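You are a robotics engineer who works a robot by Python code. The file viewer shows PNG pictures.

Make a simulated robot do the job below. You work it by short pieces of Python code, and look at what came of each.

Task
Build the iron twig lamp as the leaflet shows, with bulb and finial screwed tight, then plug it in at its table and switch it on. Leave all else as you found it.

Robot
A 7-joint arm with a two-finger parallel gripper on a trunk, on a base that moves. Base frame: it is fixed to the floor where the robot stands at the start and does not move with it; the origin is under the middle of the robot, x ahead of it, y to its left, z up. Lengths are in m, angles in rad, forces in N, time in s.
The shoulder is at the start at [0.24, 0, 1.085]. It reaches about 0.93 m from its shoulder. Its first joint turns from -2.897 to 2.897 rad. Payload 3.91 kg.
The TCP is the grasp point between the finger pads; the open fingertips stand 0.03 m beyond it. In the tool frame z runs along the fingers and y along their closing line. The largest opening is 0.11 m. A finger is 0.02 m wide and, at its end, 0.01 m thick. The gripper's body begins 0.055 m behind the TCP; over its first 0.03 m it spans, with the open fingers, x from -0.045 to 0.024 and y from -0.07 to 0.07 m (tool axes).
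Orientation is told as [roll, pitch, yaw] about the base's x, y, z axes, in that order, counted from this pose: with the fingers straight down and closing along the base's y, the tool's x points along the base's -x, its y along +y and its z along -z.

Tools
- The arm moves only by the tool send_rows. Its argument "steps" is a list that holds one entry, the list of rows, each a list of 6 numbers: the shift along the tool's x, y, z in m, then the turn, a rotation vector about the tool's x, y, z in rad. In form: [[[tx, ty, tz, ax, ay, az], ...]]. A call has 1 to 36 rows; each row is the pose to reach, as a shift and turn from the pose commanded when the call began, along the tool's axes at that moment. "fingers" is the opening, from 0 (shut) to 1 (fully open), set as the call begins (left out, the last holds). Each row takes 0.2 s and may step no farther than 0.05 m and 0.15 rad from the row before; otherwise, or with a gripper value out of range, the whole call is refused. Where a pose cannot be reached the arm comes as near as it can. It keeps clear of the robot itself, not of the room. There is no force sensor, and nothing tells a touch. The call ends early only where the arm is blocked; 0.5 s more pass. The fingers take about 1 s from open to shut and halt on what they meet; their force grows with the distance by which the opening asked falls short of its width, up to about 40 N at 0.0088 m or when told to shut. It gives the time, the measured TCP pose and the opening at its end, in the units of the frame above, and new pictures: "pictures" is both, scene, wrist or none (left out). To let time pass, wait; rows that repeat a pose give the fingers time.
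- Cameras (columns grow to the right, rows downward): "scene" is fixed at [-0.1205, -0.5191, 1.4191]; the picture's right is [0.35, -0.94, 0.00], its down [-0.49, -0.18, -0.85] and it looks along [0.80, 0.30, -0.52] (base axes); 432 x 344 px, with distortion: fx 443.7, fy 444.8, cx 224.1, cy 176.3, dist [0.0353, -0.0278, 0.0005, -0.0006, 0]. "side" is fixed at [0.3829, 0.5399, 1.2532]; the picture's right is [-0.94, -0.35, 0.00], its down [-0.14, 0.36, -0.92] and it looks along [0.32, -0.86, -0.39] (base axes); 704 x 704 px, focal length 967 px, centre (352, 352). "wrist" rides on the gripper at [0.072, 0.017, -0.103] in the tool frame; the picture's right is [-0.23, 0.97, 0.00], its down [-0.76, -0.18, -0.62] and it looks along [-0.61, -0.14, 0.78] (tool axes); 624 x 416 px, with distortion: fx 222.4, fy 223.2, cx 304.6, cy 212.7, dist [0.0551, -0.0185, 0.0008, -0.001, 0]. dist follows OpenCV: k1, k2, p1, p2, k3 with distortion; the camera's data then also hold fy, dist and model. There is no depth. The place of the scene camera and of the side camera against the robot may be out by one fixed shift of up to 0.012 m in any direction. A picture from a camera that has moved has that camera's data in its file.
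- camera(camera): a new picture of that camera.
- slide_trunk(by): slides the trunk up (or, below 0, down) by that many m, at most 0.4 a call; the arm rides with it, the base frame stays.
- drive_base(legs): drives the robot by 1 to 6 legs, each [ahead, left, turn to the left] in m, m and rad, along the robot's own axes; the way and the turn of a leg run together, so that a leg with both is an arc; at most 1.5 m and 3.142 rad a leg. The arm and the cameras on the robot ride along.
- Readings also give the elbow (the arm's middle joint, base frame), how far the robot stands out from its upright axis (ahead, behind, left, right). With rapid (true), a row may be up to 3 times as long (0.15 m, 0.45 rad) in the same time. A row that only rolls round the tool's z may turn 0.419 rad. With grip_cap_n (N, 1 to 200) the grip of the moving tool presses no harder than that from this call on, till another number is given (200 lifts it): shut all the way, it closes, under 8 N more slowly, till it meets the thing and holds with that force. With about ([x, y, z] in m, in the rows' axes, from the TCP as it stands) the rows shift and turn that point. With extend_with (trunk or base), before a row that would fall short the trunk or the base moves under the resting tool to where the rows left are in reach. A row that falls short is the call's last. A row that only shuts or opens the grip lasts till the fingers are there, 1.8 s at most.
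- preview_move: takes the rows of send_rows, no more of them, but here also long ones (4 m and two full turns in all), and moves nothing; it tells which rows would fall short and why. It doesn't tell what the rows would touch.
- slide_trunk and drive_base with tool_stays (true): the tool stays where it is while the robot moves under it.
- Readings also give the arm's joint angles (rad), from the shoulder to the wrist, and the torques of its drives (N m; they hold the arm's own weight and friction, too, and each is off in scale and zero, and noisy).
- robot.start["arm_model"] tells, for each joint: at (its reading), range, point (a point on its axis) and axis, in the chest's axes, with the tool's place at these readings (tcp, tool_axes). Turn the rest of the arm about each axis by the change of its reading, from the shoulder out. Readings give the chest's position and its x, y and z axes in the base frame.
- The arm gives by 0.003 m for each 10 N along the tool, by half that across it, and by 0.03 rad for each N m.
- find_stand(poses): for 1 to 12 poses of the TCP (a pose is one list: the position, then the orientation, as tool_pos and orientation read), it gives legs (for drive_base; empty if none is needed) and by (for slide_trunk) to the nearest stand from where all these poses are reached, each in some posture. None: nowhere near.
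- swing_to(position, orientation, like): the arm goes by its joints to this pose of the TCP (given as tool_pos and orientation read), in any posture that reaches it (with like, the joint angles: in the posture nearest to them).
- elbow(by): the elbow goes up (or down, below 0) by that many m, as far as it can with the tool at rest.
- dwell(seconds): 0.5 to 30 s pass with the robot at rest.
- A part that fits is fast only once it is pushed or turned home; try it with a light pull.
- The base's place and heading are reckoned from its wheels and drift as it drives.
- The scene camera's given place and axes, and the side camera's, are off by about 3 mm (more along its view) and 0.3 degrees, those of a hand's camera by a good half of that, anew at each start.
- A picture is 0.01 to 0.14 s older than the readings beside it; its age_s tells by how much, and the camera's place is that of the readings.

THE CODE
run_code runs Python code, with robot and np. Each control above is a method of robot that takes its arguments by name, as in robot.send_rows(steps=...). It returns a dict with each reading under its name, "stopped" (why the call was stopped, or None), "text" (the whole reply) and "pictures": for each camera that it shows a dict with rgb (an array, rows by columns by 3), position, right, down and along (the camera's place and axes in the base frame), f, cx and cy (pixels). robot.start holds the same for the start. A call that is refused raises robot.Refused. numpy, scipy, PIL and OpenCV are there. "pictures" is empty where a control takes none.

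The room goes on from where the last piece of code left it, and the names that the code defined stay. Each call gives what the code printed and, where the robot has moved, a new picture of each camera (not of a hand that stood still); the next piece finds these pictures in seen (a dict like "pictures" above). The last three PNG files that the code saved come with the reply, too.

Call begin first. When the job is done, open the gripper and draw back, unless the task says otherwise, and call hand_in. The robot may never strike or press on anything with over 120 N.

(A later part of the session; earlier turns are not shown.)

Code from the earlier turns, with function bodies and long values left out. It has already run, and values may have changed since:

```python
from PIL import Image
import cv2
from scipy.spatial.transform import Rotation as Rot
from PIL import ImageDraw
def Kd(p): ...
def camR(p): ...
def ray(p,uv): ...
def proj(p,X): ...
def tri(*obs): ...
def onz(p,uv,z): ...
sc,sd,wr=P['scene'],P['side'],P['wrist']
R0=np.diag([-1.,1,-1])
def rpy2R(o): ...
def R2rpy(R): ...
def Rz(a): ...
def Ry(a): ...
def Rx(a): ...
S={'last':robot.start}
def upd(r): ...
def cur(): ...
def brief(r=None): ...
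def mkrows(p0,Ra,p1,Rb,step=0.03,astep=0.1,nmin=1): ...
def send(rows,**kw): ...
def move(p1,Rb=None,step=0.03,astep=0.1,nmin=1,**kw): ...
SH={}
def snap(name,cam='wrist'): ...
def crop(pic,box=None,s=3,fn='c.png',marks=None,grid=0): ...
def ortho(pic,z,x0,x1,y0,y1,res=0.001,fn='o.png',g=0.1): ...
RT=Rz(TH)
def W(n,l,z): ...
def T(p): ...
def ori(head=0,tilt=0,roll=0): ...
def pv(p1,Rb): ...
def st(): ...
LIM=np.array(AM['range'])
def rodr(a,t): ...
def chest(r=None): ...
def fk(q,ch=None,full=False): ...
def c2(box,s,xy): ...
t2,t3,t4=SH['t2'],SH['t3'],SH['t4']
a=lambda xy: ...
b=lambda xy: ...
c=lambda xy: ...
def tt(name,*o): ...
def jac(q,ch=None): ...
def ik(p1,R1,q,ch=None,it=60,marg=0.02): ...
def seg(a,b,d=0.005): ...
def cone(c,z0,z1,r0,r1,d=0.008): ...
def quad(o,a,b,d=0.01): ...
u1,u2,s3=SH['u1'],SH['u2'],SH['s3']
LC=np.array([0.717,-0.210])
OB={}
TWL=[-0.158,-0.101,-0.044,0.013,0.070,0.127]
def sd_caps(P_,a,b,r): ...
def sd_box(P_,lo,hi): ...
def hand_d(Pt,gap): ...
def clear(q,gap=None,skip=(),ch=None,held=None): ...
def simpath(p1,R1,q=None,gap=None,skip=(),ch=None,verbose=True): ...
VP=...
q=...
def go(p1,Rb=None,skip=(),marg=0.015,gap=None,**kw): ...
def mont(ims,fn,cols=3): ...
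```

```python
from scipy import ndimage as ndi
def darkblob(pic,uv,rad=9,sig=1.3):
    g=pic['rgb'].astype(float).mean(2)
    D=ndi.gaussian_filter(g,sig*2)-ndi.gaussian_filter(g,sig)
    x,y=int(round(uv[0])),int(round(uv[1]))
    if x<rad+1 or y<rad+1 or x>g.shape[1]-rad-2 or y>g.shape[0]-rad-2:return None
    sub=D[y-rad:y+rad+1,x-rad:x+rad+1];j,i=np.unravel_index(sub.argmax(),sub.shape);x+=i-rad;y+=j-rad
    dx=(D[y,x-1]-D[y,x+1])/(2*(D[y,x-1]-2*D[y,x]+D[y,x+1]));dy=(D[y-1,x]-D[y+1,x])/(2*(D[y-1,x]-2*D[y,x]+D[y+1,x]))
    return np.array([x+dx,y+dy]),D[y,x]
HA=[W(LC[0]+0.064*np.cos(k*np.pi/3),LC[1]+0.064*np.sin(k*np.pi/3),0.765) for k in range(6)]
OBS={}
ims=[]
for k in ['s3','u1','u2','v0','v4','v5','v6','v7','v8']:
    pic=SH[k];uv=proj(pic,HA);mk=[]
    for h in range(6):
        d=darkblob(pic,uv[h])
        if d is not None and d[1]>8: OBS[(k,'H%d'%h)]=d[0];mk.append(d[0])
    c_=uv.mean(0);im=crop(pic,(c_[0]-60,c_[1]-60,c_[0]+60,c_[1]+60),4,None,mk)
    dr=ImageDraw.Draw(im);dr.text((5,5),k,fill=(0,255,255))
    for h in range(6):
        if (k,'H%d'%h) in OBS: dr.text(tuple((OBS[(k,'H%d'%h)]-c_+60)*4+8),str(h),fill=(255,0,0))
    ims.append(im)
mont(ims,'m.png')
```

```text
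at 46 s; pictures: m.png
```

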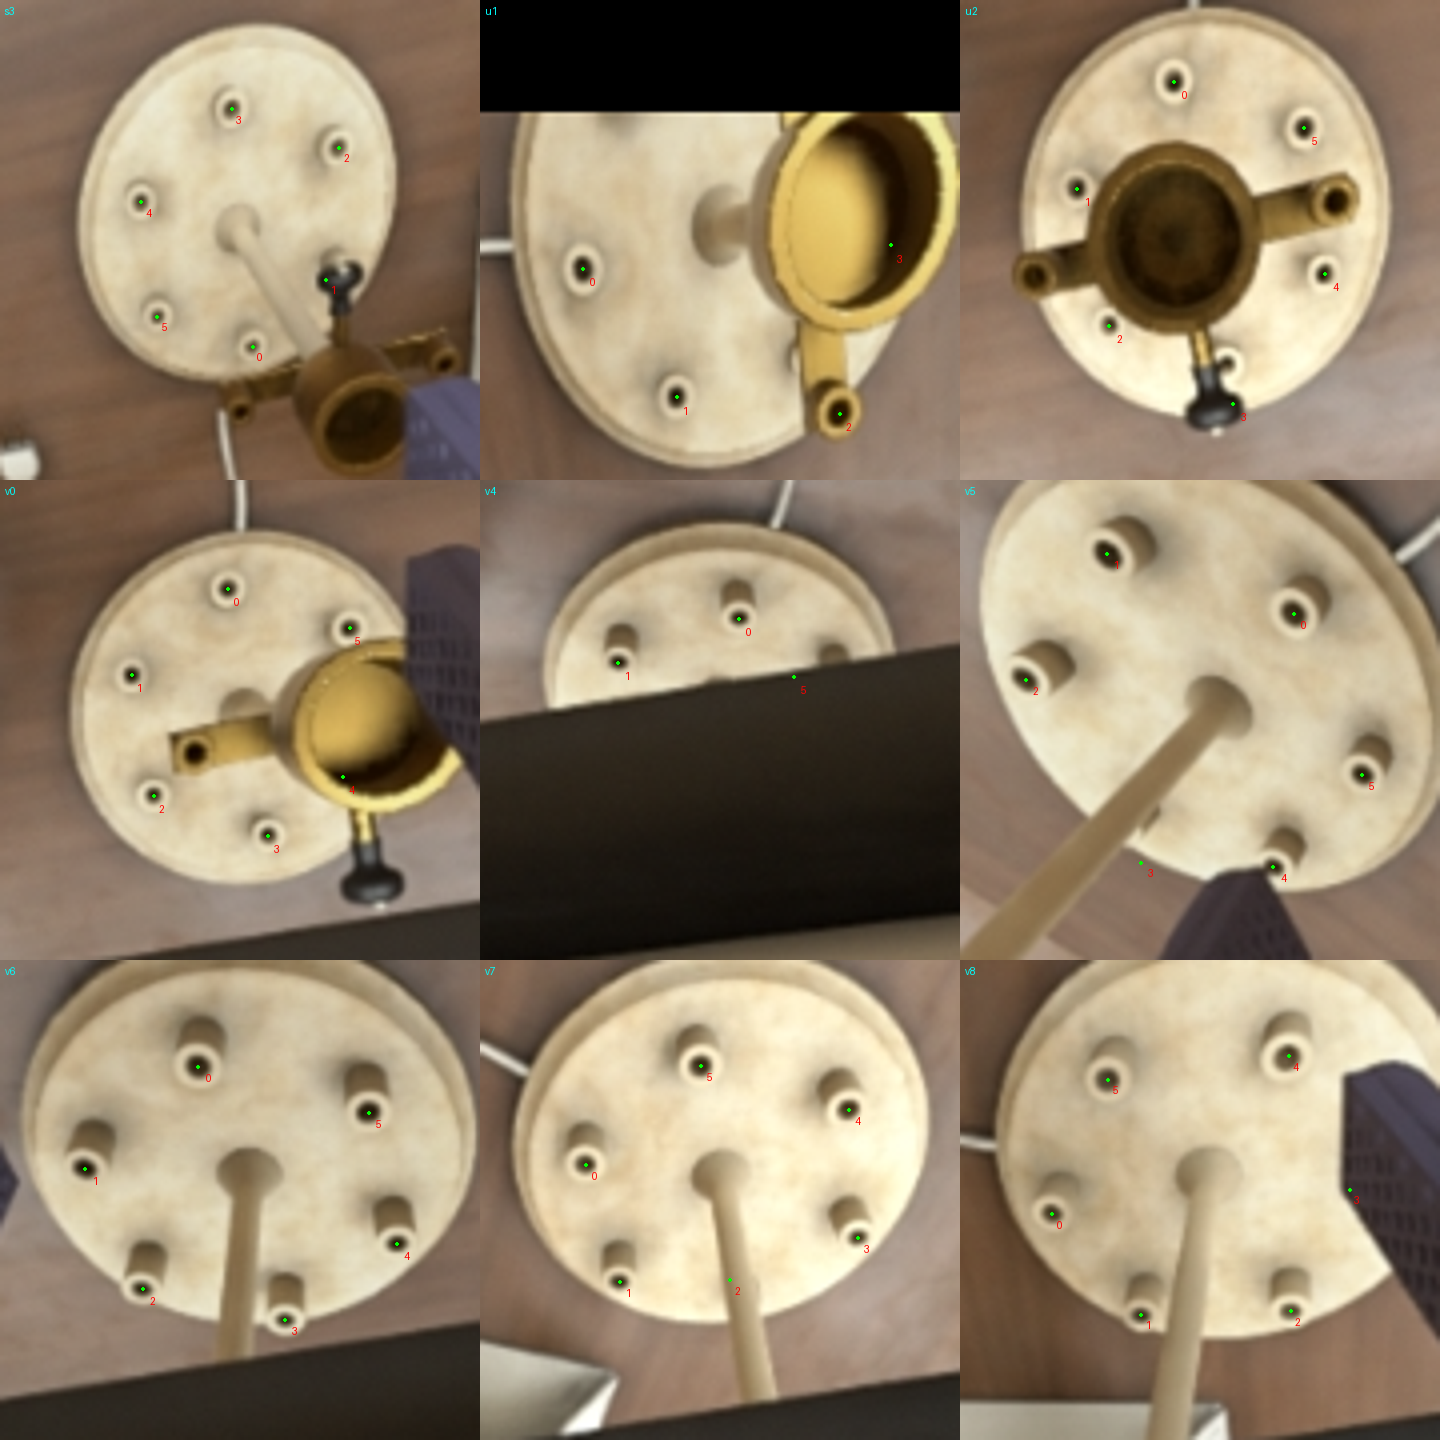

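```python
OBS[('u1','cupL')]=OBS[('u1','H2')]
for k in [('s3','H1'),('u1','H3'),('u1','H2'),('u2','H3'),('v0','H4'),('v4','H5'),('v5','H3'),('v5','H4'),('v7','H2'),('v8','H3')]: OBS.pop(k)
for k,nm,uv in [('u2','cupL',a((681,318))),('u2','cupR',a((870,271))),('v0','cupL',(341,187))]:
    OBS[(k,nm)]=darkblob(SH[k],uv,4)[0]
def add(nm,*o):
    for k,uv in o: OBS[(k,nm)]=np.array(uv,float)
add('b1top',('t2',a((621,381))),('t3',b((98,328))),('t4',c((57,411))))
add('b1r',('t2',a((653,371))),('t3',b((177,339))),('t4',c((120,403))),('u1',a((420,336))))
add('b1low',('t2',a((658,334))),('t3',b((305,303))),('t4',c((152,286))))
add('b1mid',('t2',a((633,311))),('t3',b((207,220))),('t4',c((83,255))),('u1',a((458,300))))
add('b3top',('t2',a((840,329))),('t3',b((568,431))),('t4',c((464,406))))
add('b3r',('t2',a((875,317))),('t3',b((639,441))),('t4',c((526,395))))
add('b3l',('t2',a((821,312))),('t3',b((515,378))),('t4',c((423,381))))
add('b4top',('t2',a((960,299))),('t3',b((781,478))),('t4',c((666,398))))
add('b4r',('t2',a((998,286))),('t3',b((846,487))),('t4',c((728,388))))
add('LBR',('u1',a((850,286))),('u2',a((619,327))))
add('Lfoot',('u1',a((654,331))),('u2',a((538,54))))
from scipy.optimize import least_squares
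def corr(pic,x,dv=None):
    q=dict(pic);Rc=camR(pic);pos=np.array(pic['position'])+Rc@x[:3];Rc=Rc@Rot.from_rotvec(x[3:6]).as_matrix()
    if dv is not None: pos=pos+dv[:3];Rc=Rot.from_rotvec(dv[3:]).as_matrix()@Rc
    q['position']=pos;q['right'],q['down'],q['along']=Rc.T
    if len(x)>6: q['f']=pic['f']*(1+x[6]);q['fy']=pic['fy']*(1+x[6]);q['cx']=pic['cx']+x[7];q['cy']=pic['cy']+x[8]
    return q
def BA(OBS,nx=6,sp=0.0005,sr=0.001,verbose=True):
    names=sorted({n for k,n in OBS if sum(1 for kk,nn in OBS if nn==n)>1});views=sorted({k for k,n in OBS})
    X0=np.array([tri(*[(SH[k],uv) for (k,nn),uv in OBS.items() if nn==n])[0] for n in names])
    by={k:[(names.index(n),uv) for (kk,n),uv in OBS.items() if kk==k and n in names] for k in views}
    def res(z,split=False):
        x=z[:nx];dv=z[nx:nx+6*len(views)].reshape(-1,6);X=z[nx+6*len(views):].reshape(-1,3);out=[]
        for i,k in enumerate(views):
            out.append((np.atleast_2d(proj(corr(SH[k],x,dv[i]),X[[j for j,_ in by[k]]]))-np.array([u for _,u in by[k]])).ravel()/0.3)
        if split:return out
        return np.concatenate(out+[(dv/np.r_[[sp]*3,[sr]*3]).ravel(),x[:3]/0.01,x[3:6]/0.03])
    z0=np.r_[np.zeros(nx+6*len(views)),X0.ravel()]
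    s=least_squares(res,z0,x_scale=0.001,loss='soft_l1',f_scale=2)
    z=s.x;dv=z[nx:nx+6*len(views)].reshape(-1,6)
    if verbose:
        print('cost',s.cost,'x',z[:nx],'sd',np.sqrt(np.diag(np.linalg.inv(s.jac.T@s.jac)))[:nx])
        for k,o,d in zip(views,res(z,True),dv):print(k,'rms %.2f'%(0.3*np.sqrt(np.mean(o**2))),np.round(d*1000,1))
    return z[:nx],dict(zip(names,z[nx+6*len(views):].reshape(-1,3)))
XC,PTS=BA(OBS)
for n,X in PTS.items():print(n,T(X))
```

```text
cost 24.906701066174406 x [ 0.0002  0.0015  0.0039 -0.0047 -0.0022  0.0021] sd [0.0006 0.001  0.0011 0.0015 0.0015 0.002 ]
s3 rms 0.11 [ 0.1  0.1 -0.   0.3 -0.2  0.1]
t2 rms 0.13 [-0.3 -0.2 -1.2  0.   0.7 -0.3]
t3 rms 0.09 [-0.3  0.  -0.3  0.   0.4  0.2]
t4 rms 0.13 [ 0.2  0.6  1.   0.3 -0.7 -0. ]
u1 rms 0.13 [ 0.6 -0.2  0.3  0.  -1.3 -0.3]
u2 rms 0.16 [-0.5  0.   0.1 -0.1  1.3 -0.3]
v0 rms 0.08 [ 0.   0.1  0.   0.1 -0.4  0. ]
v4 rms 0.20 [-0.1 -0.9 -0.1 -1.2  0.1  0.7]
v5 rms 0.13 [ 0.1  0.2  0.1  0.4 -0.1 -0.1]
v6 rms 0.10 [ 0.3  0.2 -0.   0.2 -0.4 -0.1]
v7 rms 0.07 [-0.3  0.1  0.   0.1  0.5  0.3]
v8 rms 0.11 [ 0.3 -0.4 -0.1 -0.5 -0.3 -0.2]
H0 [ 0.7801 -0.2116  0.7683]
H1 [ 0.7484 -0.156   0.7681]
H2 [ 0.6846 -0.1561  0.7684]
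H3 [ 0.6524 -0.2109  0.7685]
H4 [ 0.684  -0.2666  0.7684]
H5 [ 0.748  -0.2668  0.7687]
LBR [ 0.7194 -0.0572  0.7174]
Lfoot [ 0.9142 -0.0588  0.7133]
b1low [ 1.0259 -0.1517  0.8402]
b1mid [ 0.9966 -0.152   0.8671]
b1r [ 1.0117 -0.1435  0.9056]
b1top [ 1.0126 -0.1615  0.9072]
b3l [ 0.996  -0.053   0.9165]
b3r [ 1.0107 -0.0273  0.9061]
b3top [ 1.0106 -0.045   0.9097]
b4r [1.0105 0.0307 0.906 ]
b4top [1.0107 0.0127 0.9087]
cupL [ 0.7163 -0.1737  1.0081]
at 46 s; pictures: none, as the robot has not moved
```

```python
def C(k): 
    pic=SH[k] if isinstance(k,str) else k
    return corr(pic,XC)
pic=C('v6');p,R=pic['tool']
tips=[p+R@np.array([sx*0.01,sy*0.055,0.03]) for sx in(1,-1) for sy in (1,-1)]
print(proj(pic,tips),proj(SH['v6'],tips))
crop(pic,(180,110,460,230),5,'c1.png',marks=proj(pic,tips),grid=20)
mont([crop(SH['v3'],(100,60,460,200),4,None,grid=25),crop(SH['v4'],(0,0,360,140),4,None,grid=25)],'c2.png',1)
mont([crop(SH['v1'],(190,20,450,160),5,None,grid=25),crop(SH['v7'],(50,120,210,280),5,None,grid=25)],'c3.png',1)
```

```text
[[390.6346 133.9761]
 [219.6113 172.5756]
 [390.2746 164.3438]
 [232.7663 196.8556]] [[387.8577 140.2479]
 [221.7242 176.7629]
 [387.7056 169.2652]
 [234.2761 200.2158]]
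at 46 s; pictures: c1.png, c2.png, c3.png
```

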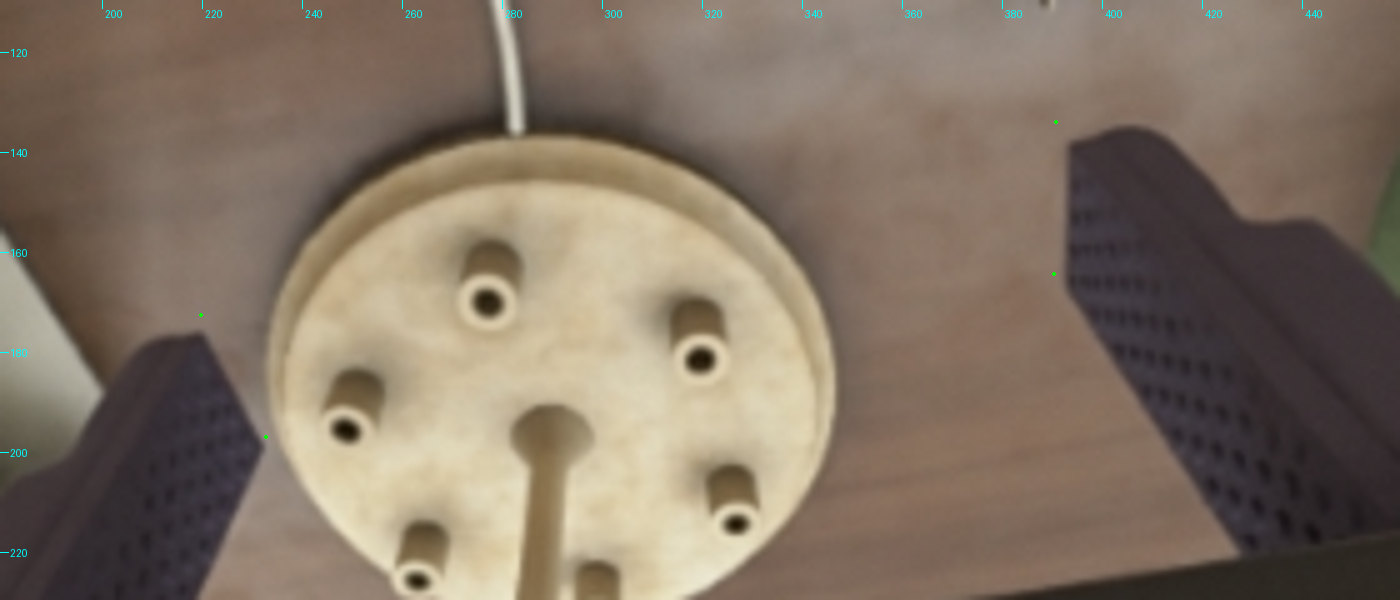

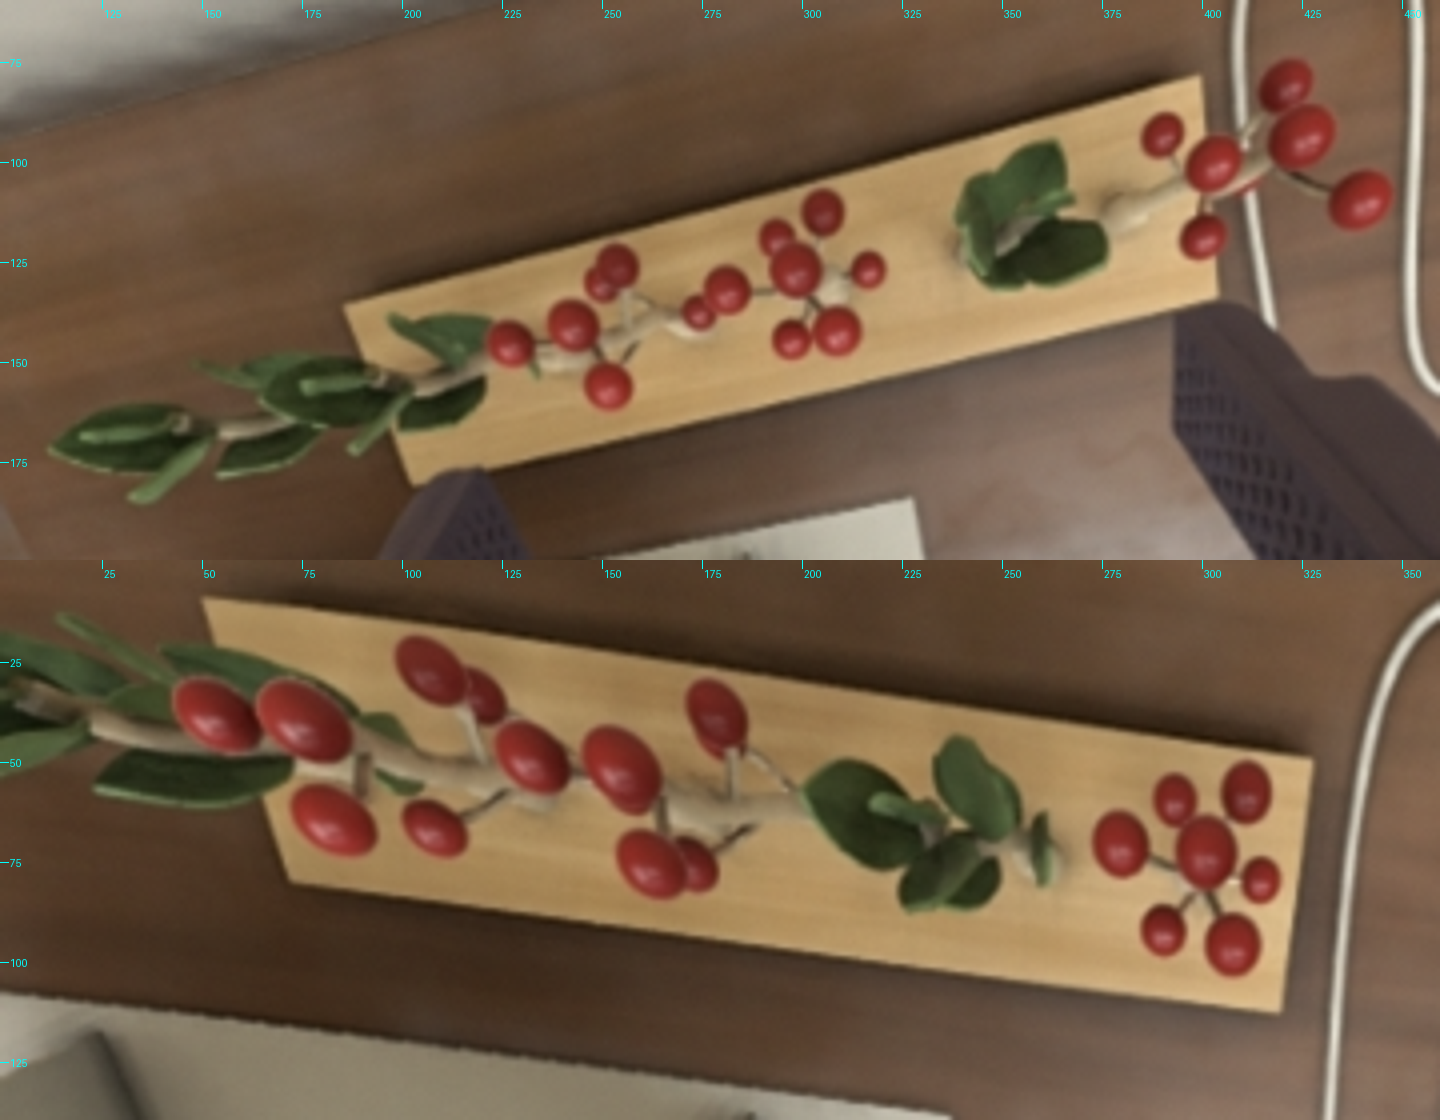

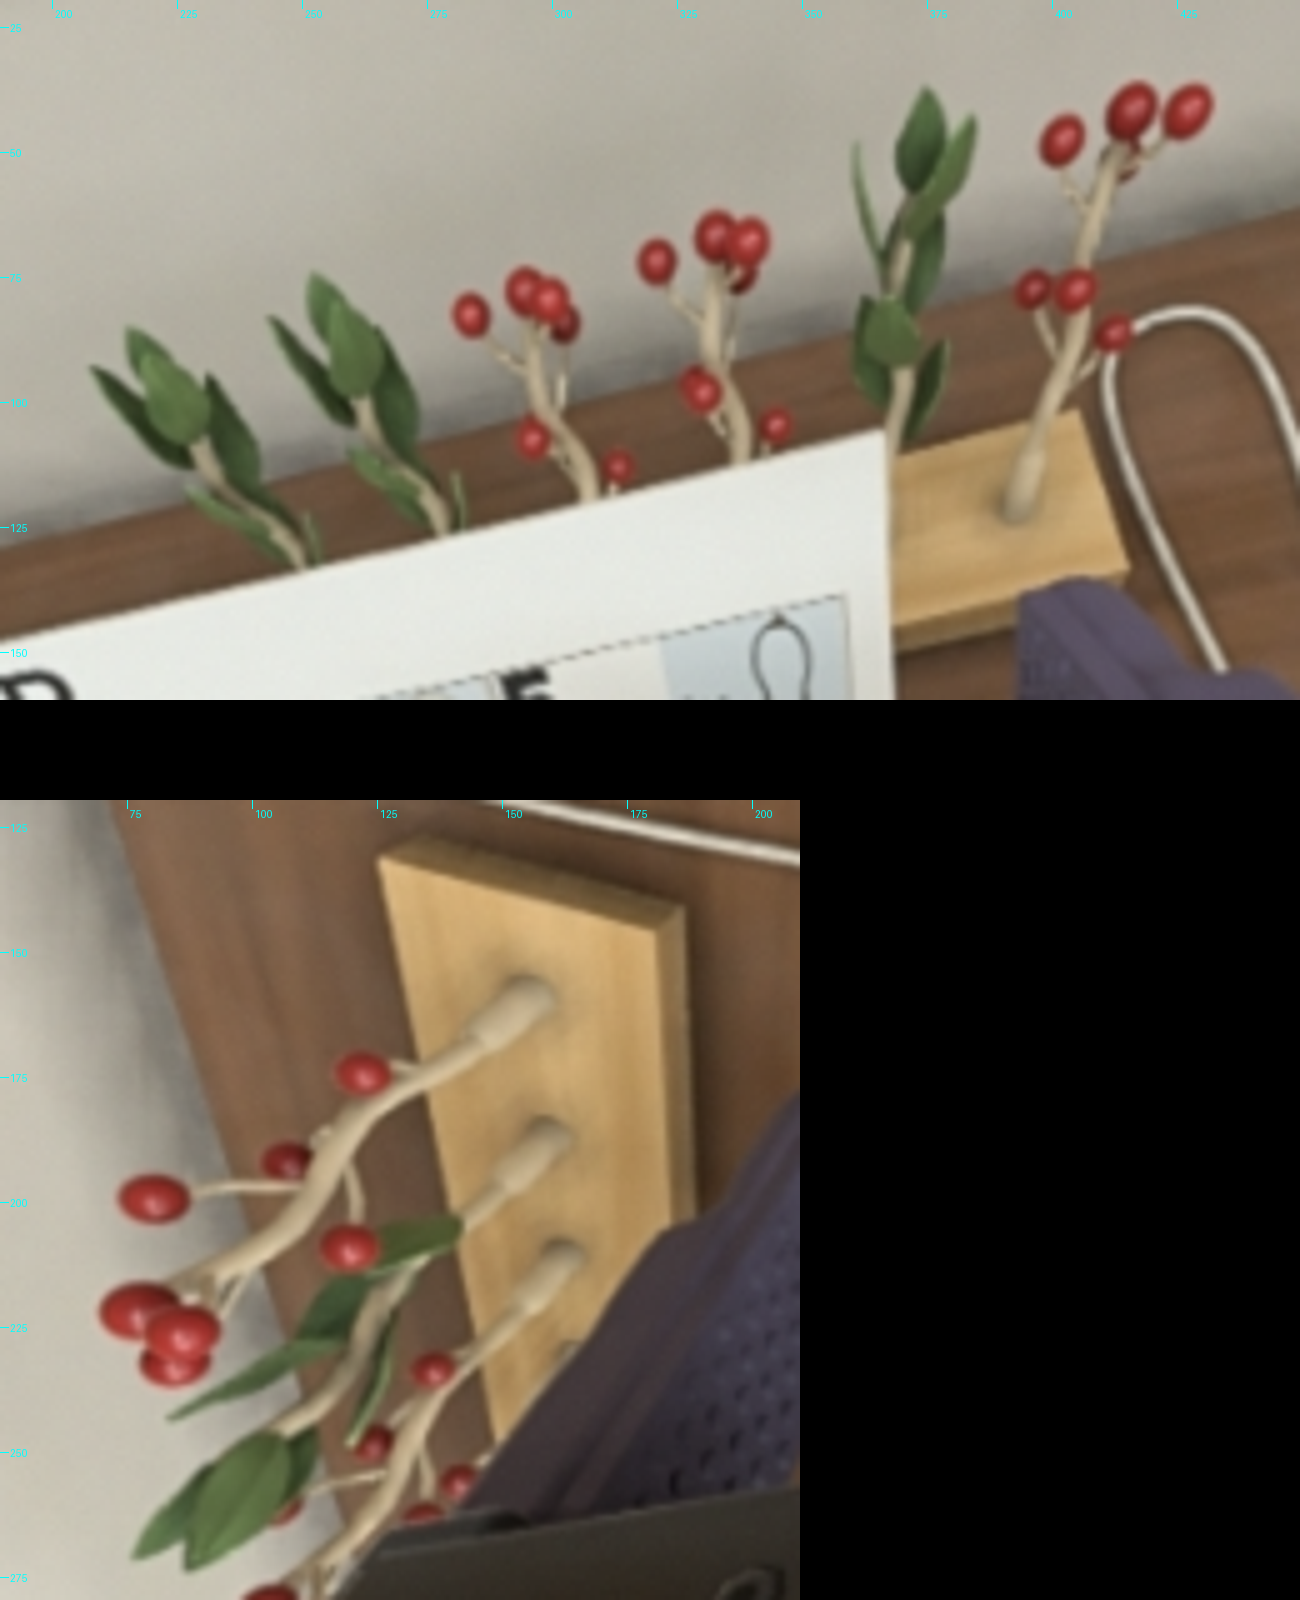

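```python
def tc(name,*o):
    X,e=tri(*[(C(k),uv) for k,uv in o]); print(name,T(X),*e); return X
tc('leaflet TR',('u1',a((652,465))),('s3',(462,190)),('v0',(214,67)),('v1',(366,106)))
tc('leaflet TL',('v1',(15,187)),('s3',(640,180)))
tc('knob',('u1',a((1020,22))),('u2',a((794,403))),('s3',(377,109)))
tc('socket top',('u1',a((921,58))),('u2',a((770,293))),('s3',(382,146)))
tc('rack2 c',('v3',(399,78.5)),('v4',(327.5,49)),('v7',(125,130.5)))
tc('rack2 c',('v3',(404,134)),('v4',(319.5,113)),('v7',(180.5,145)))
tc('rack2 c',('v3',(185,135.5)),('v4',(49.5,9)))
tc('rack2 bottom',('v7',(186,140)),('t2',a((584,187))))
print('grey table corner',T(tri((wr,(425,48)),(sc,(36,199)))[0]))
sdp=robot.camera(camera='side')['pictures']['side'];scp=robot.camera(camera='scene')['pictures']['scene']
HW=np.array([PTS['H%d'%h] for h in range(6)])
print(proj(sdp,HW),proj(scp,HW))
crop(sdp,(420,340,600,470),8,'c1.png',marks=proj(sdp,HW),grid=20)
crop(scp,(275,240,385,335),10,'c2.png',marks=proj(scp,HW),grid=20)
crop(sdp,(480,135,580,225),10,'c3.png',grid=20)
```

```text
leaflet TR [ 0.868  -0.0607  0.9853] [0.8 1.1] [-2.9  1.1] [-1.8  1.9] [-0.  0.]
leaflet TL [ 0.6776 -0.1143  1.2275] [14.  10.1] [-4.7 -6.2]
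knob [ 0.6746 -0.2117  1.0096] [-0.7  2.8] [0.8 0.8] [-0.7  0.6]
socket top [ 0.716  -0.2124  1.0413] [-2.5  1.8] [1.5 3.2] [0.1 0.6]
rack2 c [ 1.0514 -0.195   0.7418] [ 0.2 -1.4] [0.5 0.4] [1.3 0.8]
rack2 c [ 0.9709 -0.196   0.7428] [ 0.1 -1.1] [ 0.6 -0. ] [1.2 1. ]
rack2 c [1.0487 0.1651 0.7433] [-0.1 -0.1] [0.1 0.2]
rack2 bottom [ 0.9739 -0.1952  0.7172] [0.1 0. ] [0.  0.1]
grey table corner [0.4104 0.4281 0.8114]
[[474.0394 376.1285]
 [465.3562 398.1563]
 [509.9841 415.4361]
 [562.3264 409.152 ]
 [566.4762 386.2584]
 [522.5646 370.481 ]] [[346.6766 268.0385]
 [315.6756 262.4163]
 [297.4692 277.5579]
 [310.331  300.6814]
 [344.6404 307.7616]
 [362.4439 289.9164]]
at 46 s; pictures: c1.png, c2.png, c3.png
```

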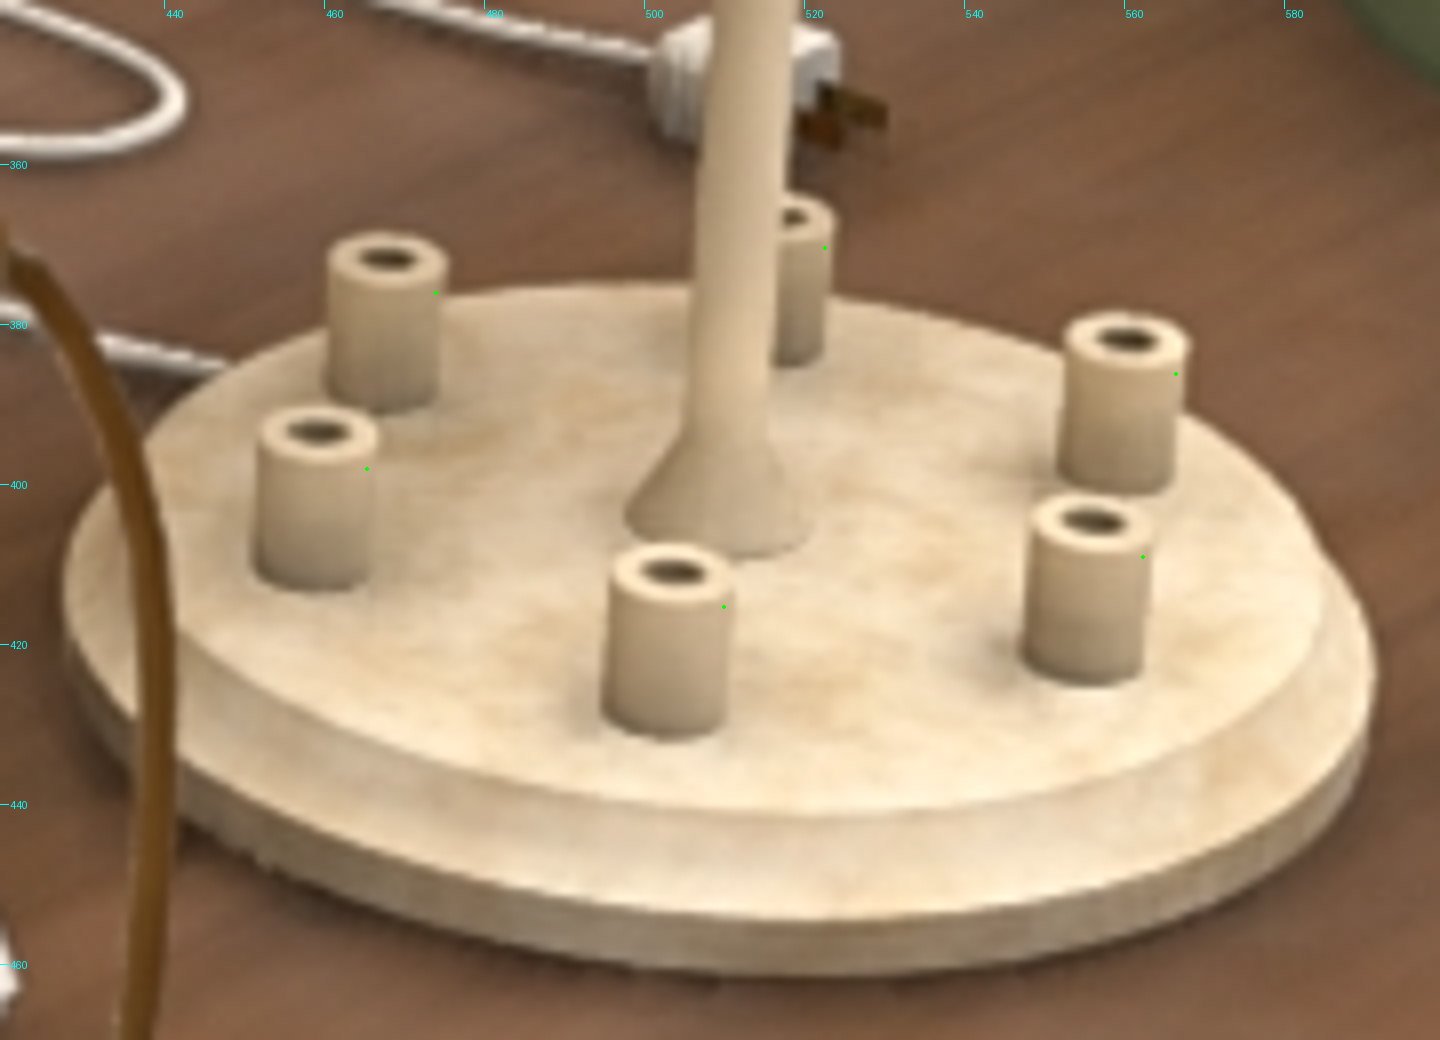

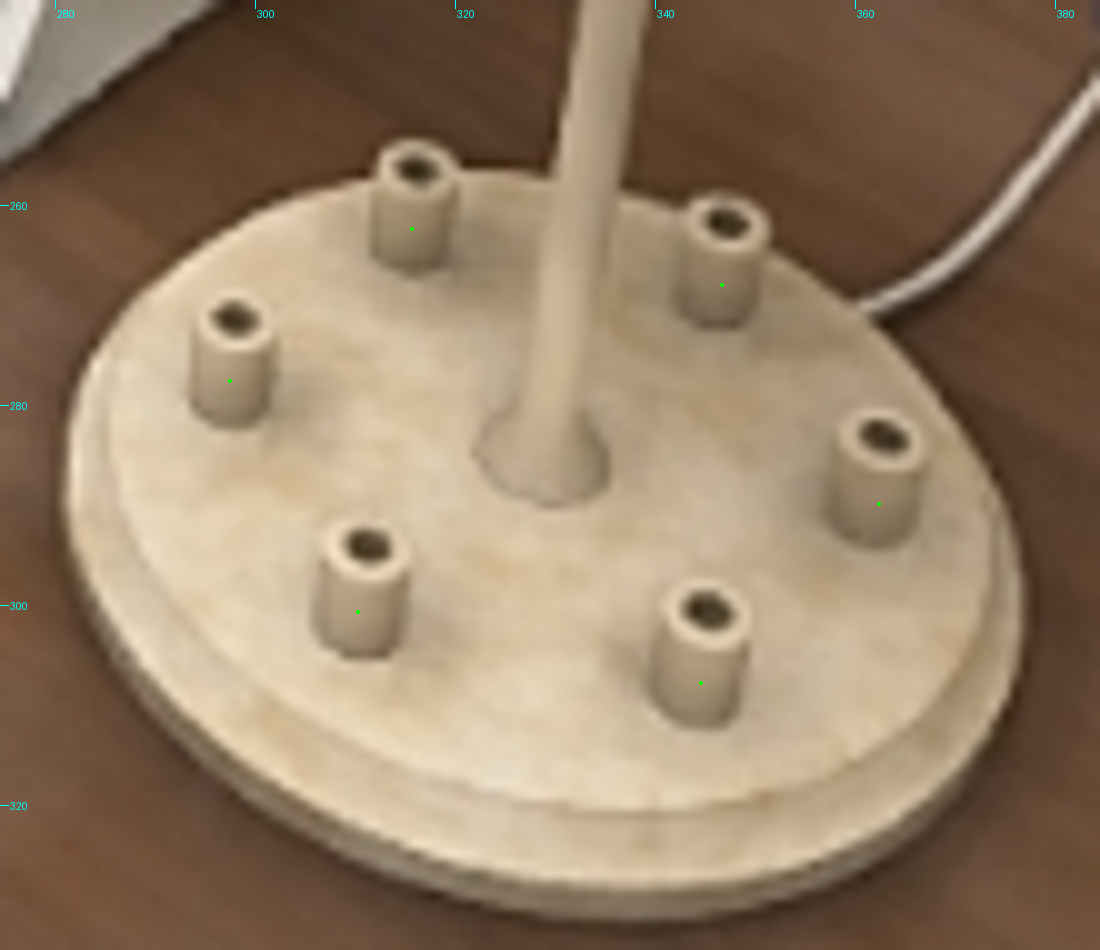

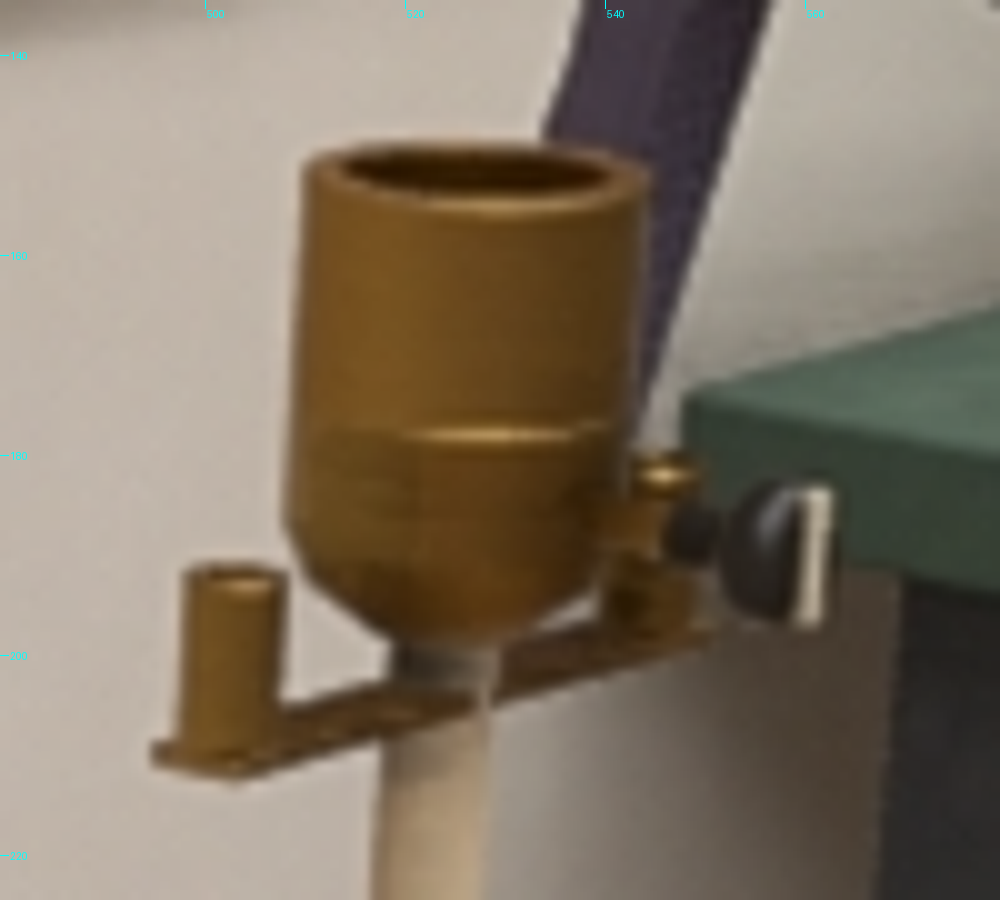

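```python
def fitcam(pic,X,U):
    def f(d): return np.r_[((proj(corr(pic,np.zeros(6),d),X)-U)/0.4).ravel(),d[:3]/0.01,d[3:]/0.005]
    s=least_squares(f,np.zeros(6),x_scale=0.001);print(s.x,np.round(s.fun[:-6]*0.4,1));return corr(pic,np.zeros(6),s.x)
U=[darkblob(sdp,u,2)[0] for u in [(467.9,371.8),(459.3,393.5),(503.7,410.9),(556.1,404.8),(560.3,382)]]
SD=fitcam(sdp,np.vstack([HW[:5],PTS['cupL'],W(0.7162,-0.2114,1.0413),PTS['LBR']]),np.vstack([U,(503.1,191.9),(527.1,151.6),(421,467)]))
U=[darkblob(scp,u,2)[0] for u in [(346.8,261.8),(316,256.4),(297.9,271.2),(311.3,294),(345.2,300.5),(362.8,283.2)]]
SC=fitcam(scp,np.vstack([HW,W(0.7162,-0.2114,1.0413),PTS['b1top'],PTS['b1r'],PTS['LBR']]),np.vstack([U,(348.8,157.4),(391.3,156.5),(383.3,155),(273,257)]))
# keep everything in the table frame; FR maps table frame -> current base frame
FR={'R':RT.copy(),'o':np.zeros(3)}
def W(n,l=None,z=None):
    v=np.array([n,l,z],float) if l is not None else np.array(n,float)
    return v@FR['R'].T+FR['o']
def T(p): return (np.array(p,float)-FR['o'])@FR['R']
def toT(pic):
    q=dict(pic);q['position']=T(pic['position'])
    for k in('right','down','along'):q[k]=np.array(pic[k])@FR['R']
    return q
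SDT,SCT=toT(SD),toT(SC)
PT_={n:T(X) for n,X in PTS.items()}
CT={k:toT(corr(SH[k],XC)) for k in SH if k not in('s1','s2')}
def ori(head=0,tilt=0,roll=0): return FR['R']@Rz(np.radians(head))@Ry(-np.radians(tilt))@R0@Rz(np.radians(roll))
def snap(name,cam='wrist'):
    pic=dict(robot.camera(camera=cam)['pictures'][cam]);p,R=cur()
    if cam=='wrist':
        SH[name]=pic;pic['tool']=(p,R);pic['q']=S['last']['joint angles'];q=toT(corr(pic,XC))
    else:
        q=dict(SDT if cam=='side' else SCT);q['rgb']=pic['rgb']
    q['toolT']=(T(p),FR['R'].T@R);CT[name]=q;return q
def tc(name,*o):
    X,e=tri(*[(CT[k] if isinstance(k,str) else k,uv) for k,uv in o]); print(name,X,*e); return X
def clear(q,gap=None,skip=(),ch=None,held=None):
    gap=S['last']['finger_gap'] if gap is None else gap
    p,R,pts,axs=fk(q,ch,True);best={}
    el=pts[3]
    for nm,O in OB.items():
        if nm in skip:continue
        Pw=W(O)
        D=hand_d((Pw-p)@R,gap)
        D['upper']=sd_caps(Pw,pts[1],el,0.062);D['elbow']=sd_caps(Pw,el-axs[3]*0.02,el+axs[3]*0.02,0.075);D['fore']=np.minimum(sd_caps(Pw,el,pts[4],0.062),sd_caps(Pw,pts[4],pts[5],0.055))
        for k,v in D.items():
            m=v.min()
            if k not in best or m<best[k][0]:best[k]=(round(float(m),3),nm)
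    return best
def st():
    p,R=cur(); r=S['last'];Rr=FR['R'].T@R
    print('T',T(p),'z',Rr[:,2],'x',Rr[:,0],'gap',r['finger_gap'],'t',r['time']); print('   q',r['joint angles'],'tq',r['joint torques'],'elbT',T(r['elbow']),r['trunk travel left (down, up)'])
CT['sd0']=dict(SDT,rgb=sd['rgb']);CT['sc0']=dict(SCT,rgb=sc['rgb'])
tc('leaflet TR',('sd0',(326,207)),('sc0',(322.5,133)));tc('leaflet BL',('sd0',(79,642)),('sc0',(159.5,187)))
tc('harp top',('sd0',(403,355)),('sc0',(181.5,169)));tc('bulb',('sc0',(153.5,201.5)),('sd0',(301,553)));tc('finial',('sc0',(210.7,251)),('sd0',(460,499)))
for nm,u in [('l2',[('t2',a((726,382))),('t4',c((252,477))),('v1',(374.8,36.8))]),('l5',[('t3',b((973,567))),('t4',c((878,458))),('v1',(252.3,73.8))]),('l6',[('t3',b((1172,607))),('t4',c((1094,450))),('v1',(214.8,84.8))])]: tc(nm,*u)
print(T(np.r_[S['last']['robot x, y, heading'][:2],0]))
```

```text
[-0.0101  0.0024 -0.0169 -0.0101 -0.0028  0.0021] [ 0.3 -0.3 -0.1 -0.6 -0.2 -1.2 -0.3 -1.   0.3 -0.5  0.6 -1.6  0.1  2.4 -0.7  2.7]
[-0.0081 -0.0066 -0.0082  0.0069  0.0021  0.0016] [ 0.4 -0.4  0.2 -0.7  0.4 -0.3 -0.1 -0.4  0.  -0.1  0.3 -0.4  0.1  0.8  0.1  0.3  0.6 -0.1 -2.1  1.4]
leaflet TR [ 0.8697 -0.0602  0.9831] [-0.1 -0.3] [-0.   0.2]
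leaflet BL [0.7205 0.3585 0.7217] [-0.6 -1. ] [-0.1  0.3]
harp top [0.6037 0.1044 0.9351] [-0.9 -1.6] [-0.2  0.7]
bulb [0.603  0.2199 0.7975] [-0.1  0.2] [-0.4 -0.6]
finial [0.6032 0.0199 0.7632] [-0.2  0.3] [-0.5 -0.7]
l2 [ 1.0132 -0.1045  0.9301] [-0.6  0. ] [-0.1  0. ] [-0.7  0.2]
l5 [1.0154 0.0705 0.9272] [-0.4  0.1] [-0.4  0.3] [-0.4  0.5]
l6 [1.0154 0.1304 0.9269] [-0.5  0.1] [ 0.  -0.1] [-0.3  0.2]
[ 0.0909 -0.2022  0.    ]
at 46 s; pictures: none, as the robot has not moved
```

```python
for nm,u,v,w in [("A",(942,428),(243,82.8),(1038,562)),("B",(872,421),(257.5,78.5),(941,511)),("C",(830,403),(265,84.5),None),("D",(910,275),(259,109),(1031,447)),("F",(796,232),(281,114),(948,420))]:
    X=tc(nm,('t4',c(u)),('v1',v),*([('t3',b(w))] if w else []));print('    ',X-[1.011,0.071,0])
tc('Cc',('v3',(304.5,112)),('v1',(337,74.5)),('t2',a((820,331))))
LC=np.array([0.7162,-0.2114]);ZT=0.717
OB['table']=quad((0.512,-0.79,ZT),(0.62,0,0),(0,1.18,0),0.02)
OB['leaflet']=quad((0.72,-0.06,0.72),(0.15,0,0.266),(0,0.42,0),0.008)
def lampcloud():
    return np.vstack([cone(LC,ZT,0.745,0.097,0.088),cone(LC,0.745,0.99,0.007,0.007),cone(LC,0.995,1.045,0.02,0.02,0.005),
   cone(LC+[0,0.038],0.985,1.009,0.007,0.007,0.004),cone(LC-[0,0.038],0.985,1.009,0.007,0.007,0.004),seg((LC[0],LC[1]-.045,0.986),(LC[0],LC[1]+.045,0.986)),
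   seg((LC[0],LC[1],1.008),(LC[0]-0.047,LC[1],1.008)),cone(LC-[0.042,0],0.999,1.017,0.007,0.007,0.004)])
OB['lamp']=lampcloud()
TWL=[-0.1605,-0.1025,-0.0445,0.0135,0.0715,0.1295];TWN=1.011
def twcloud(c,z0,kind):
    top=0.188 if kind=='L' else 0.175
    return np.vstack([cone(c,z0,z0+0.065,0.006,0.006),cone(c,z0+0.075,z0+0.178,0.023,0.023,0.006),seg((c[0],c[1],z0+0.16),(c[0],c[1],z0+top))])
KIND='BLBBLL'
for i,l in enumerate(TWL): OB['tw%d'%(i+1)]=twcloud((TWN,l),0.7425,KIND[i])
OB['rack2']=quad((0.971,-0.195,0.7425),(0.08,0,0),(0,0.36,0))
OB['harp']=np.vstack([cone((0.603,0.104),0.91,0.94,0.018,0.004),seg((0.603,0.055,0.74),(0.603,0.055,0.91)),seg((0.603,0.153,0.74),(0.603,0.153,0.91))])
OB['bulb']=cone((0.603,0.22),0.74,0.83,0.03,0.03);OB['finial']=cone((0.603,0.02),0.74,0.78,0.011,0.011);OB['rack1']=quad((0.563,-0.015,0.742),(0.08,0,0),(0,0.3,0))
OB['table2']=quad((0.40,0.42,0.815),(0.73,0,0),(0,0.5,0),0.025)
def chT(n,l,z,hd=0): return (W(n+0.139*np.cos(hd),l+0.139*np.sin(hd),z),FR['R']@Rz(hd))
ch=chT(0.12,0.05,1.146)
q0=np.array([-0.9,1.7,1.5,1.5,1.6,1.5,-1.5])
for i in range(6):
    q,ok=ik(W(TWN,TWL[i],0.9),ori(-90,30),q0,ch);print(i+1,ok,np.round(q,2),{k:v for k,v in clear(q,0.05,['tw%d'%j for j in range(i+1,7)],ch).items() if v[0]<0.06})
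for h in range(6):
    hp=PT_['H%d'%h];hd=h*60+180
    q0_=q0.copy();q0_[6]=((-1-h*1.047)+np.pi)%(2*np.pi)-np.pi
    q,ok=ik(W(hp[0],hp[1],0.93),ori(hd,30),q0_,ch);print('H',h,ok,np.round(q,2),{k:v for k,v in clear(q,0.05,[],ch).items() if v[0]<0.06})
```

```text
A [1.015  0.0895 0.9179] [-0.2  0.3] [-0.2  0.4] [-0.2 -0. ]
     [0.004  0.0185 0.9179]
B [0.9943 0.0608 0.9366] [-2.1  1. ] [-0.8  0.1] [ 1.  -0.9]
     [-0.0167 -0.0102  0.9366]
C [1.0191 0.0601 0.902 ] [-0.4 -0.1] [-0.3  0. ]
     [ 0.0081 -0.0109  0.902 ]
D [1.0023 0.0827 0.8745] [0.2 0.2] [-0.1  0.4] [-0.6  0.2]
     [-0.0087  0.0117  0.8745]
F [1.017  0.055  0.8348] [-0.6  0.4] [-0.4  0.3] [-0.1 -0.1]
     [ 0.006  -0.016   0.8348]
Cc [ 1.0253 -0.0535  0.8796] [ 0.6 -0.9] [-0.6 -0.8] [-0.2 -1.4]
1 True [-0.34  1.38  1.43  1.01  1.38  1.27 -2.16] {'body': (0.054, 'wall'), 'fore': (0.034, 'leaflet')}
2 True [-0.45  1.37  1.44  1.06  1.36  1.3  -2.1 ] {'finger': (0.019, 'tw1'), 'body': (0.054, 'wall'), 'fore': (0.034, 'leaflet')}
3 True [-0.54  1.37  1.44  1.07  1.34  1.34 -2.03] {'finger': (0.019, 'tw2'), 'body': (0.054, 'wall'), 'fore': (0.034, 'leaflet')}
4 True [-0.62  1.37  1.44  1.05  1.32  1.38 -1.94] {'finger': (0.019, 'tw3'), 'body': (0.054, 'wall'), 'fore': (0.034, 'leaflet')}
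5 True [-0.68  1.38  1.44  0.99  1.3   1.43 -1.83] {'finger': (0.019, 'tw4'), 'body': (0.054, 'wall'), 'fore': (0.036, 'leaflet')}
6 True [-0.72  1.39  1.43  0.89  1.28  1.48 -1.71] {'finger': (0.019, 'tw5'), 'body': (0.054, 'wall'), 'fore': (0.037, 'leaflet')}
H 0 True [-0.26  1.48  1.57  1.45  1.17  1.75 -1.23] {'finger': (0.04, 'lamp'), 'body': (0.032, 'lamp')}
H 1 True [-0.73  1.34  1.52  1.97  1.36  1.37 -2.25] {'finger': (0.038, 'lamp'), 'body': (0.013, 'lamp'), 'cam': (0.014, 'leaflet'), 'wrist': (0.058, 'lamp')}
H 2 False [-0.68  0.28  1.12  2.48  2.55  1.99 -2.98] {'finger': (0.037, 'lamp'), 'body': (0.015, 'lamp'), 'wrist': (0.056, 'lamp'), 'upper': (0.036, 'table'), 'elbow': (0.022, 'table'), 'fore': (0.001, 'harp')}
H 3 True [-0.24  1.69  1.75  2.4   2.05  1.66  0.96] {'finger': (0.04, 'lamp'), 'body': (0.004, 'lamp'), 'wrist': (0.045, 'lamp')}
H 4 True [0.08 1.71 1.78 1.85 1.59 1.85 0.2 ] {'finger': (0.038, 'lamp'), 'body': (0.013, 'lamp'), 'wrist': (0.058, 'lamp'), 'fore': (0.042, 'lamp')}
H 5 True [ 0.06  1.61  1.72  1.38  1.3   1.92 -0.41] {'finger': (0.038, 'lamp'), 'body': (0.013, 'lamp'), 'wrist': (0.058, 'lamp'), 'fore': (0.038, 'lamp')}
at 46 s; pictures: none, as the robot has not moved
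```

```python
go(W(0.74,-0.34,1.18),ori(0,10,-120)); 
go(W(0.74,-0.40,1.18),ori(0,20,-180)); st()
r=upd(robot.drive_base(legs=[[0.028,0.252,0.006]])); print(r['text'])
print(T(np.r_[S['last']['robot x, y, heading'][:2],0]))
robot.dwell(seconds=0.5)
pic=snap('w0');st()
HT=np.array([PT_['H%d'%h] for h in range(6)])
crop(pic,(0,0,624,280),2.5,marks=proj(pic,np.vstack([HT,PT_['b1top'],PT_['b3top'],PT_['b4top'],PT_['cupL']])))
```

```text
T [ 0.741  -0.4012  1.1798] z [ 0.3429 -0.0025 -0.9394] x [0.9394 0.0041 0.3429] gap 0.1101 t 50.3
   q [-0.607, 1.981, 1.234, 2.0, 1.408, 1.646, -1.47] tq [-0.29, 12.12, -8.26, -2.78, 0.42, -0.16, 0.01] elbT [ 0.6132 -0.0489  1.3132] [-0.676, 0.007]
time: 53.2
tool_pos: [0.6426, -0.4517, 1.1793]
orientation: [0.006, 0.351, 2.714]
finger_gap: 0.1101
joint angles: [-0.607, 1.981, 1.232, 2.002, 1.407, 1.644, -1.468]
joint torques: [-0.03, 12.55, -7.9, -3.08, 0.42, -0.12, -0.02]
elbow: [0.6736, -0.079, 1.3148]
trunk travel left (down, up): [-0.676, 0.006]
robot x, y, heading: [0.1268, -0.0003, -0.436]
stands out: [0.71, 0.34, 0.34, 0.34]
chest position: [0.2556, -0.0592, 1.1611]
chest axes: [[0.9078, -0.4194, -0.0001], [0.4194, 0.9078, -0.0002], [0.0002, 0.0001, 1.0]]
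[0.1152 0.0529 0.    ]
T [ 0.7728 -0.1404  1.1793] z [ 0.3439 -0.0041 -0.939 ] x [0.939  0.0051 0.3438] gap 0.1101 t 53.2
   q [-0.607, 1.981, 1.232, 2.002, 1.407, 1.644, -1.468] tq [-0.03, 12.55, -7.9, -3.08, 0.42, -0.12, -0.02] elbT [0.6446 0.2109 1.3148] [-0.676, 0.006]
at 54 s; pictures: scene, wrist, side, c.png
```

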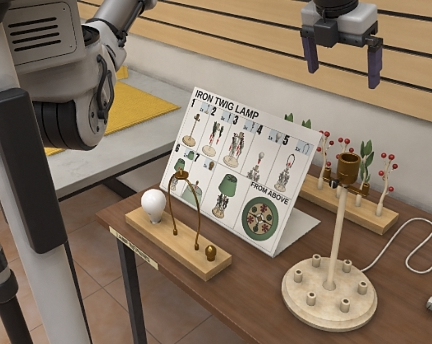

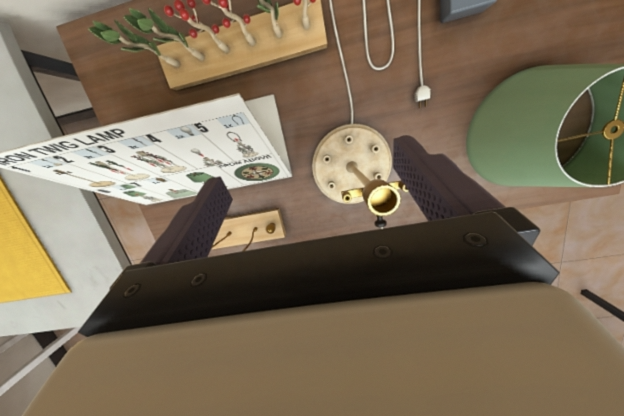

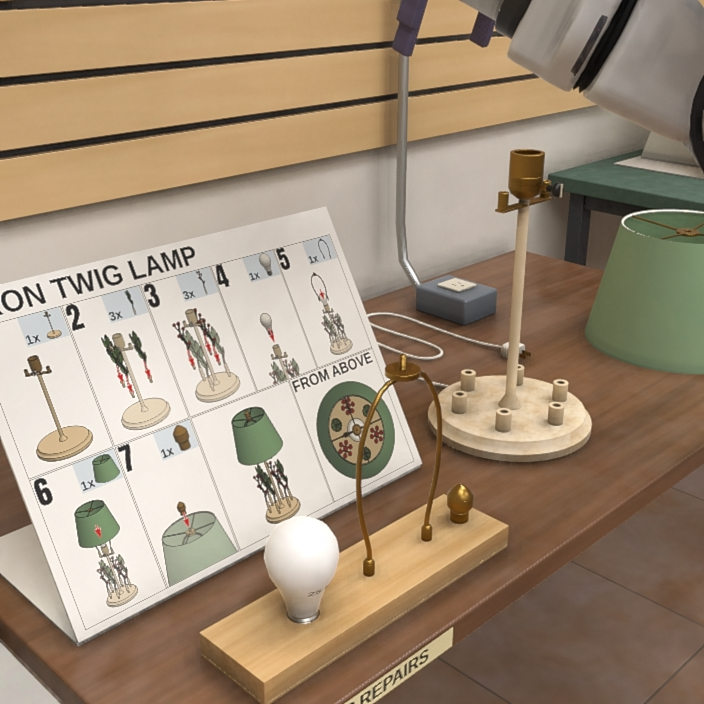

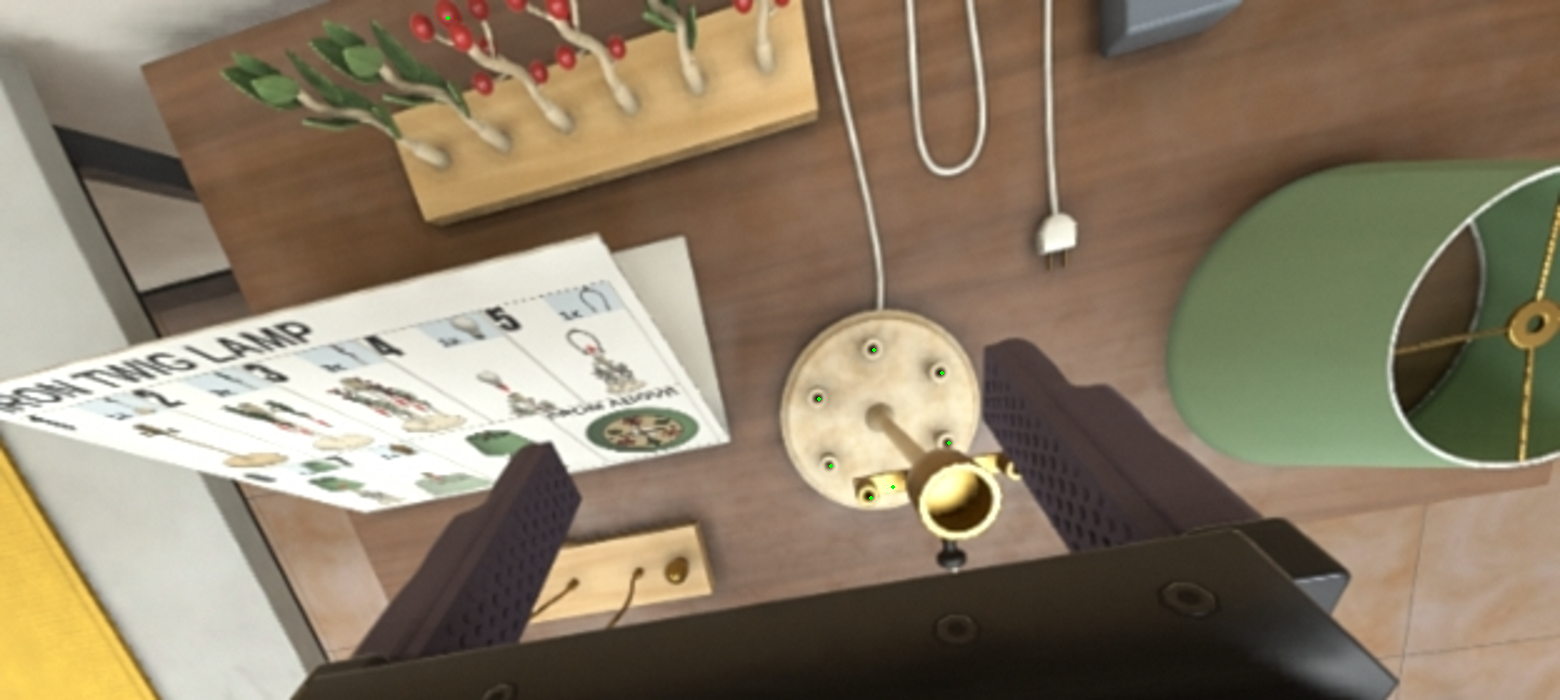

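```python
def rect(pic,o,ex,ey,w,h,res):
    u,v=np.meshgrid(np.arange(0,w,res),np.arange(0,h,res))
    X=np.array(o)+u[...,None]*np.array(ex)+v[...,None]*np.array(ey)
    uv=proj(pic,X.reshape(-1,3)).reshape(u.shape+(2,)).astype('f4')
    return Image.fromarray(cv2.remap(pic['rgb'],uv[...,0],uv[...,1],cv2.INTER_LANCZOS4))
pic=snap('sd1','side')
ey=np.array([-0.15,0,-0.266]);ey/=np.linalg.norm(ey)
o=np.array([0.87,0.36,0.985])
rect(pic,o+ey*0.16+[0,-0.19,0],[0,-1,0],ey,0.23,0.14,0.00016).save('c1.png')
rect(pic,o+ey*0.04,[0,-1,0],ey,0.26,0.135,0.00018).save('c2.png')
```

```text
at 54 s; pictures: c1.png, c2.png
```

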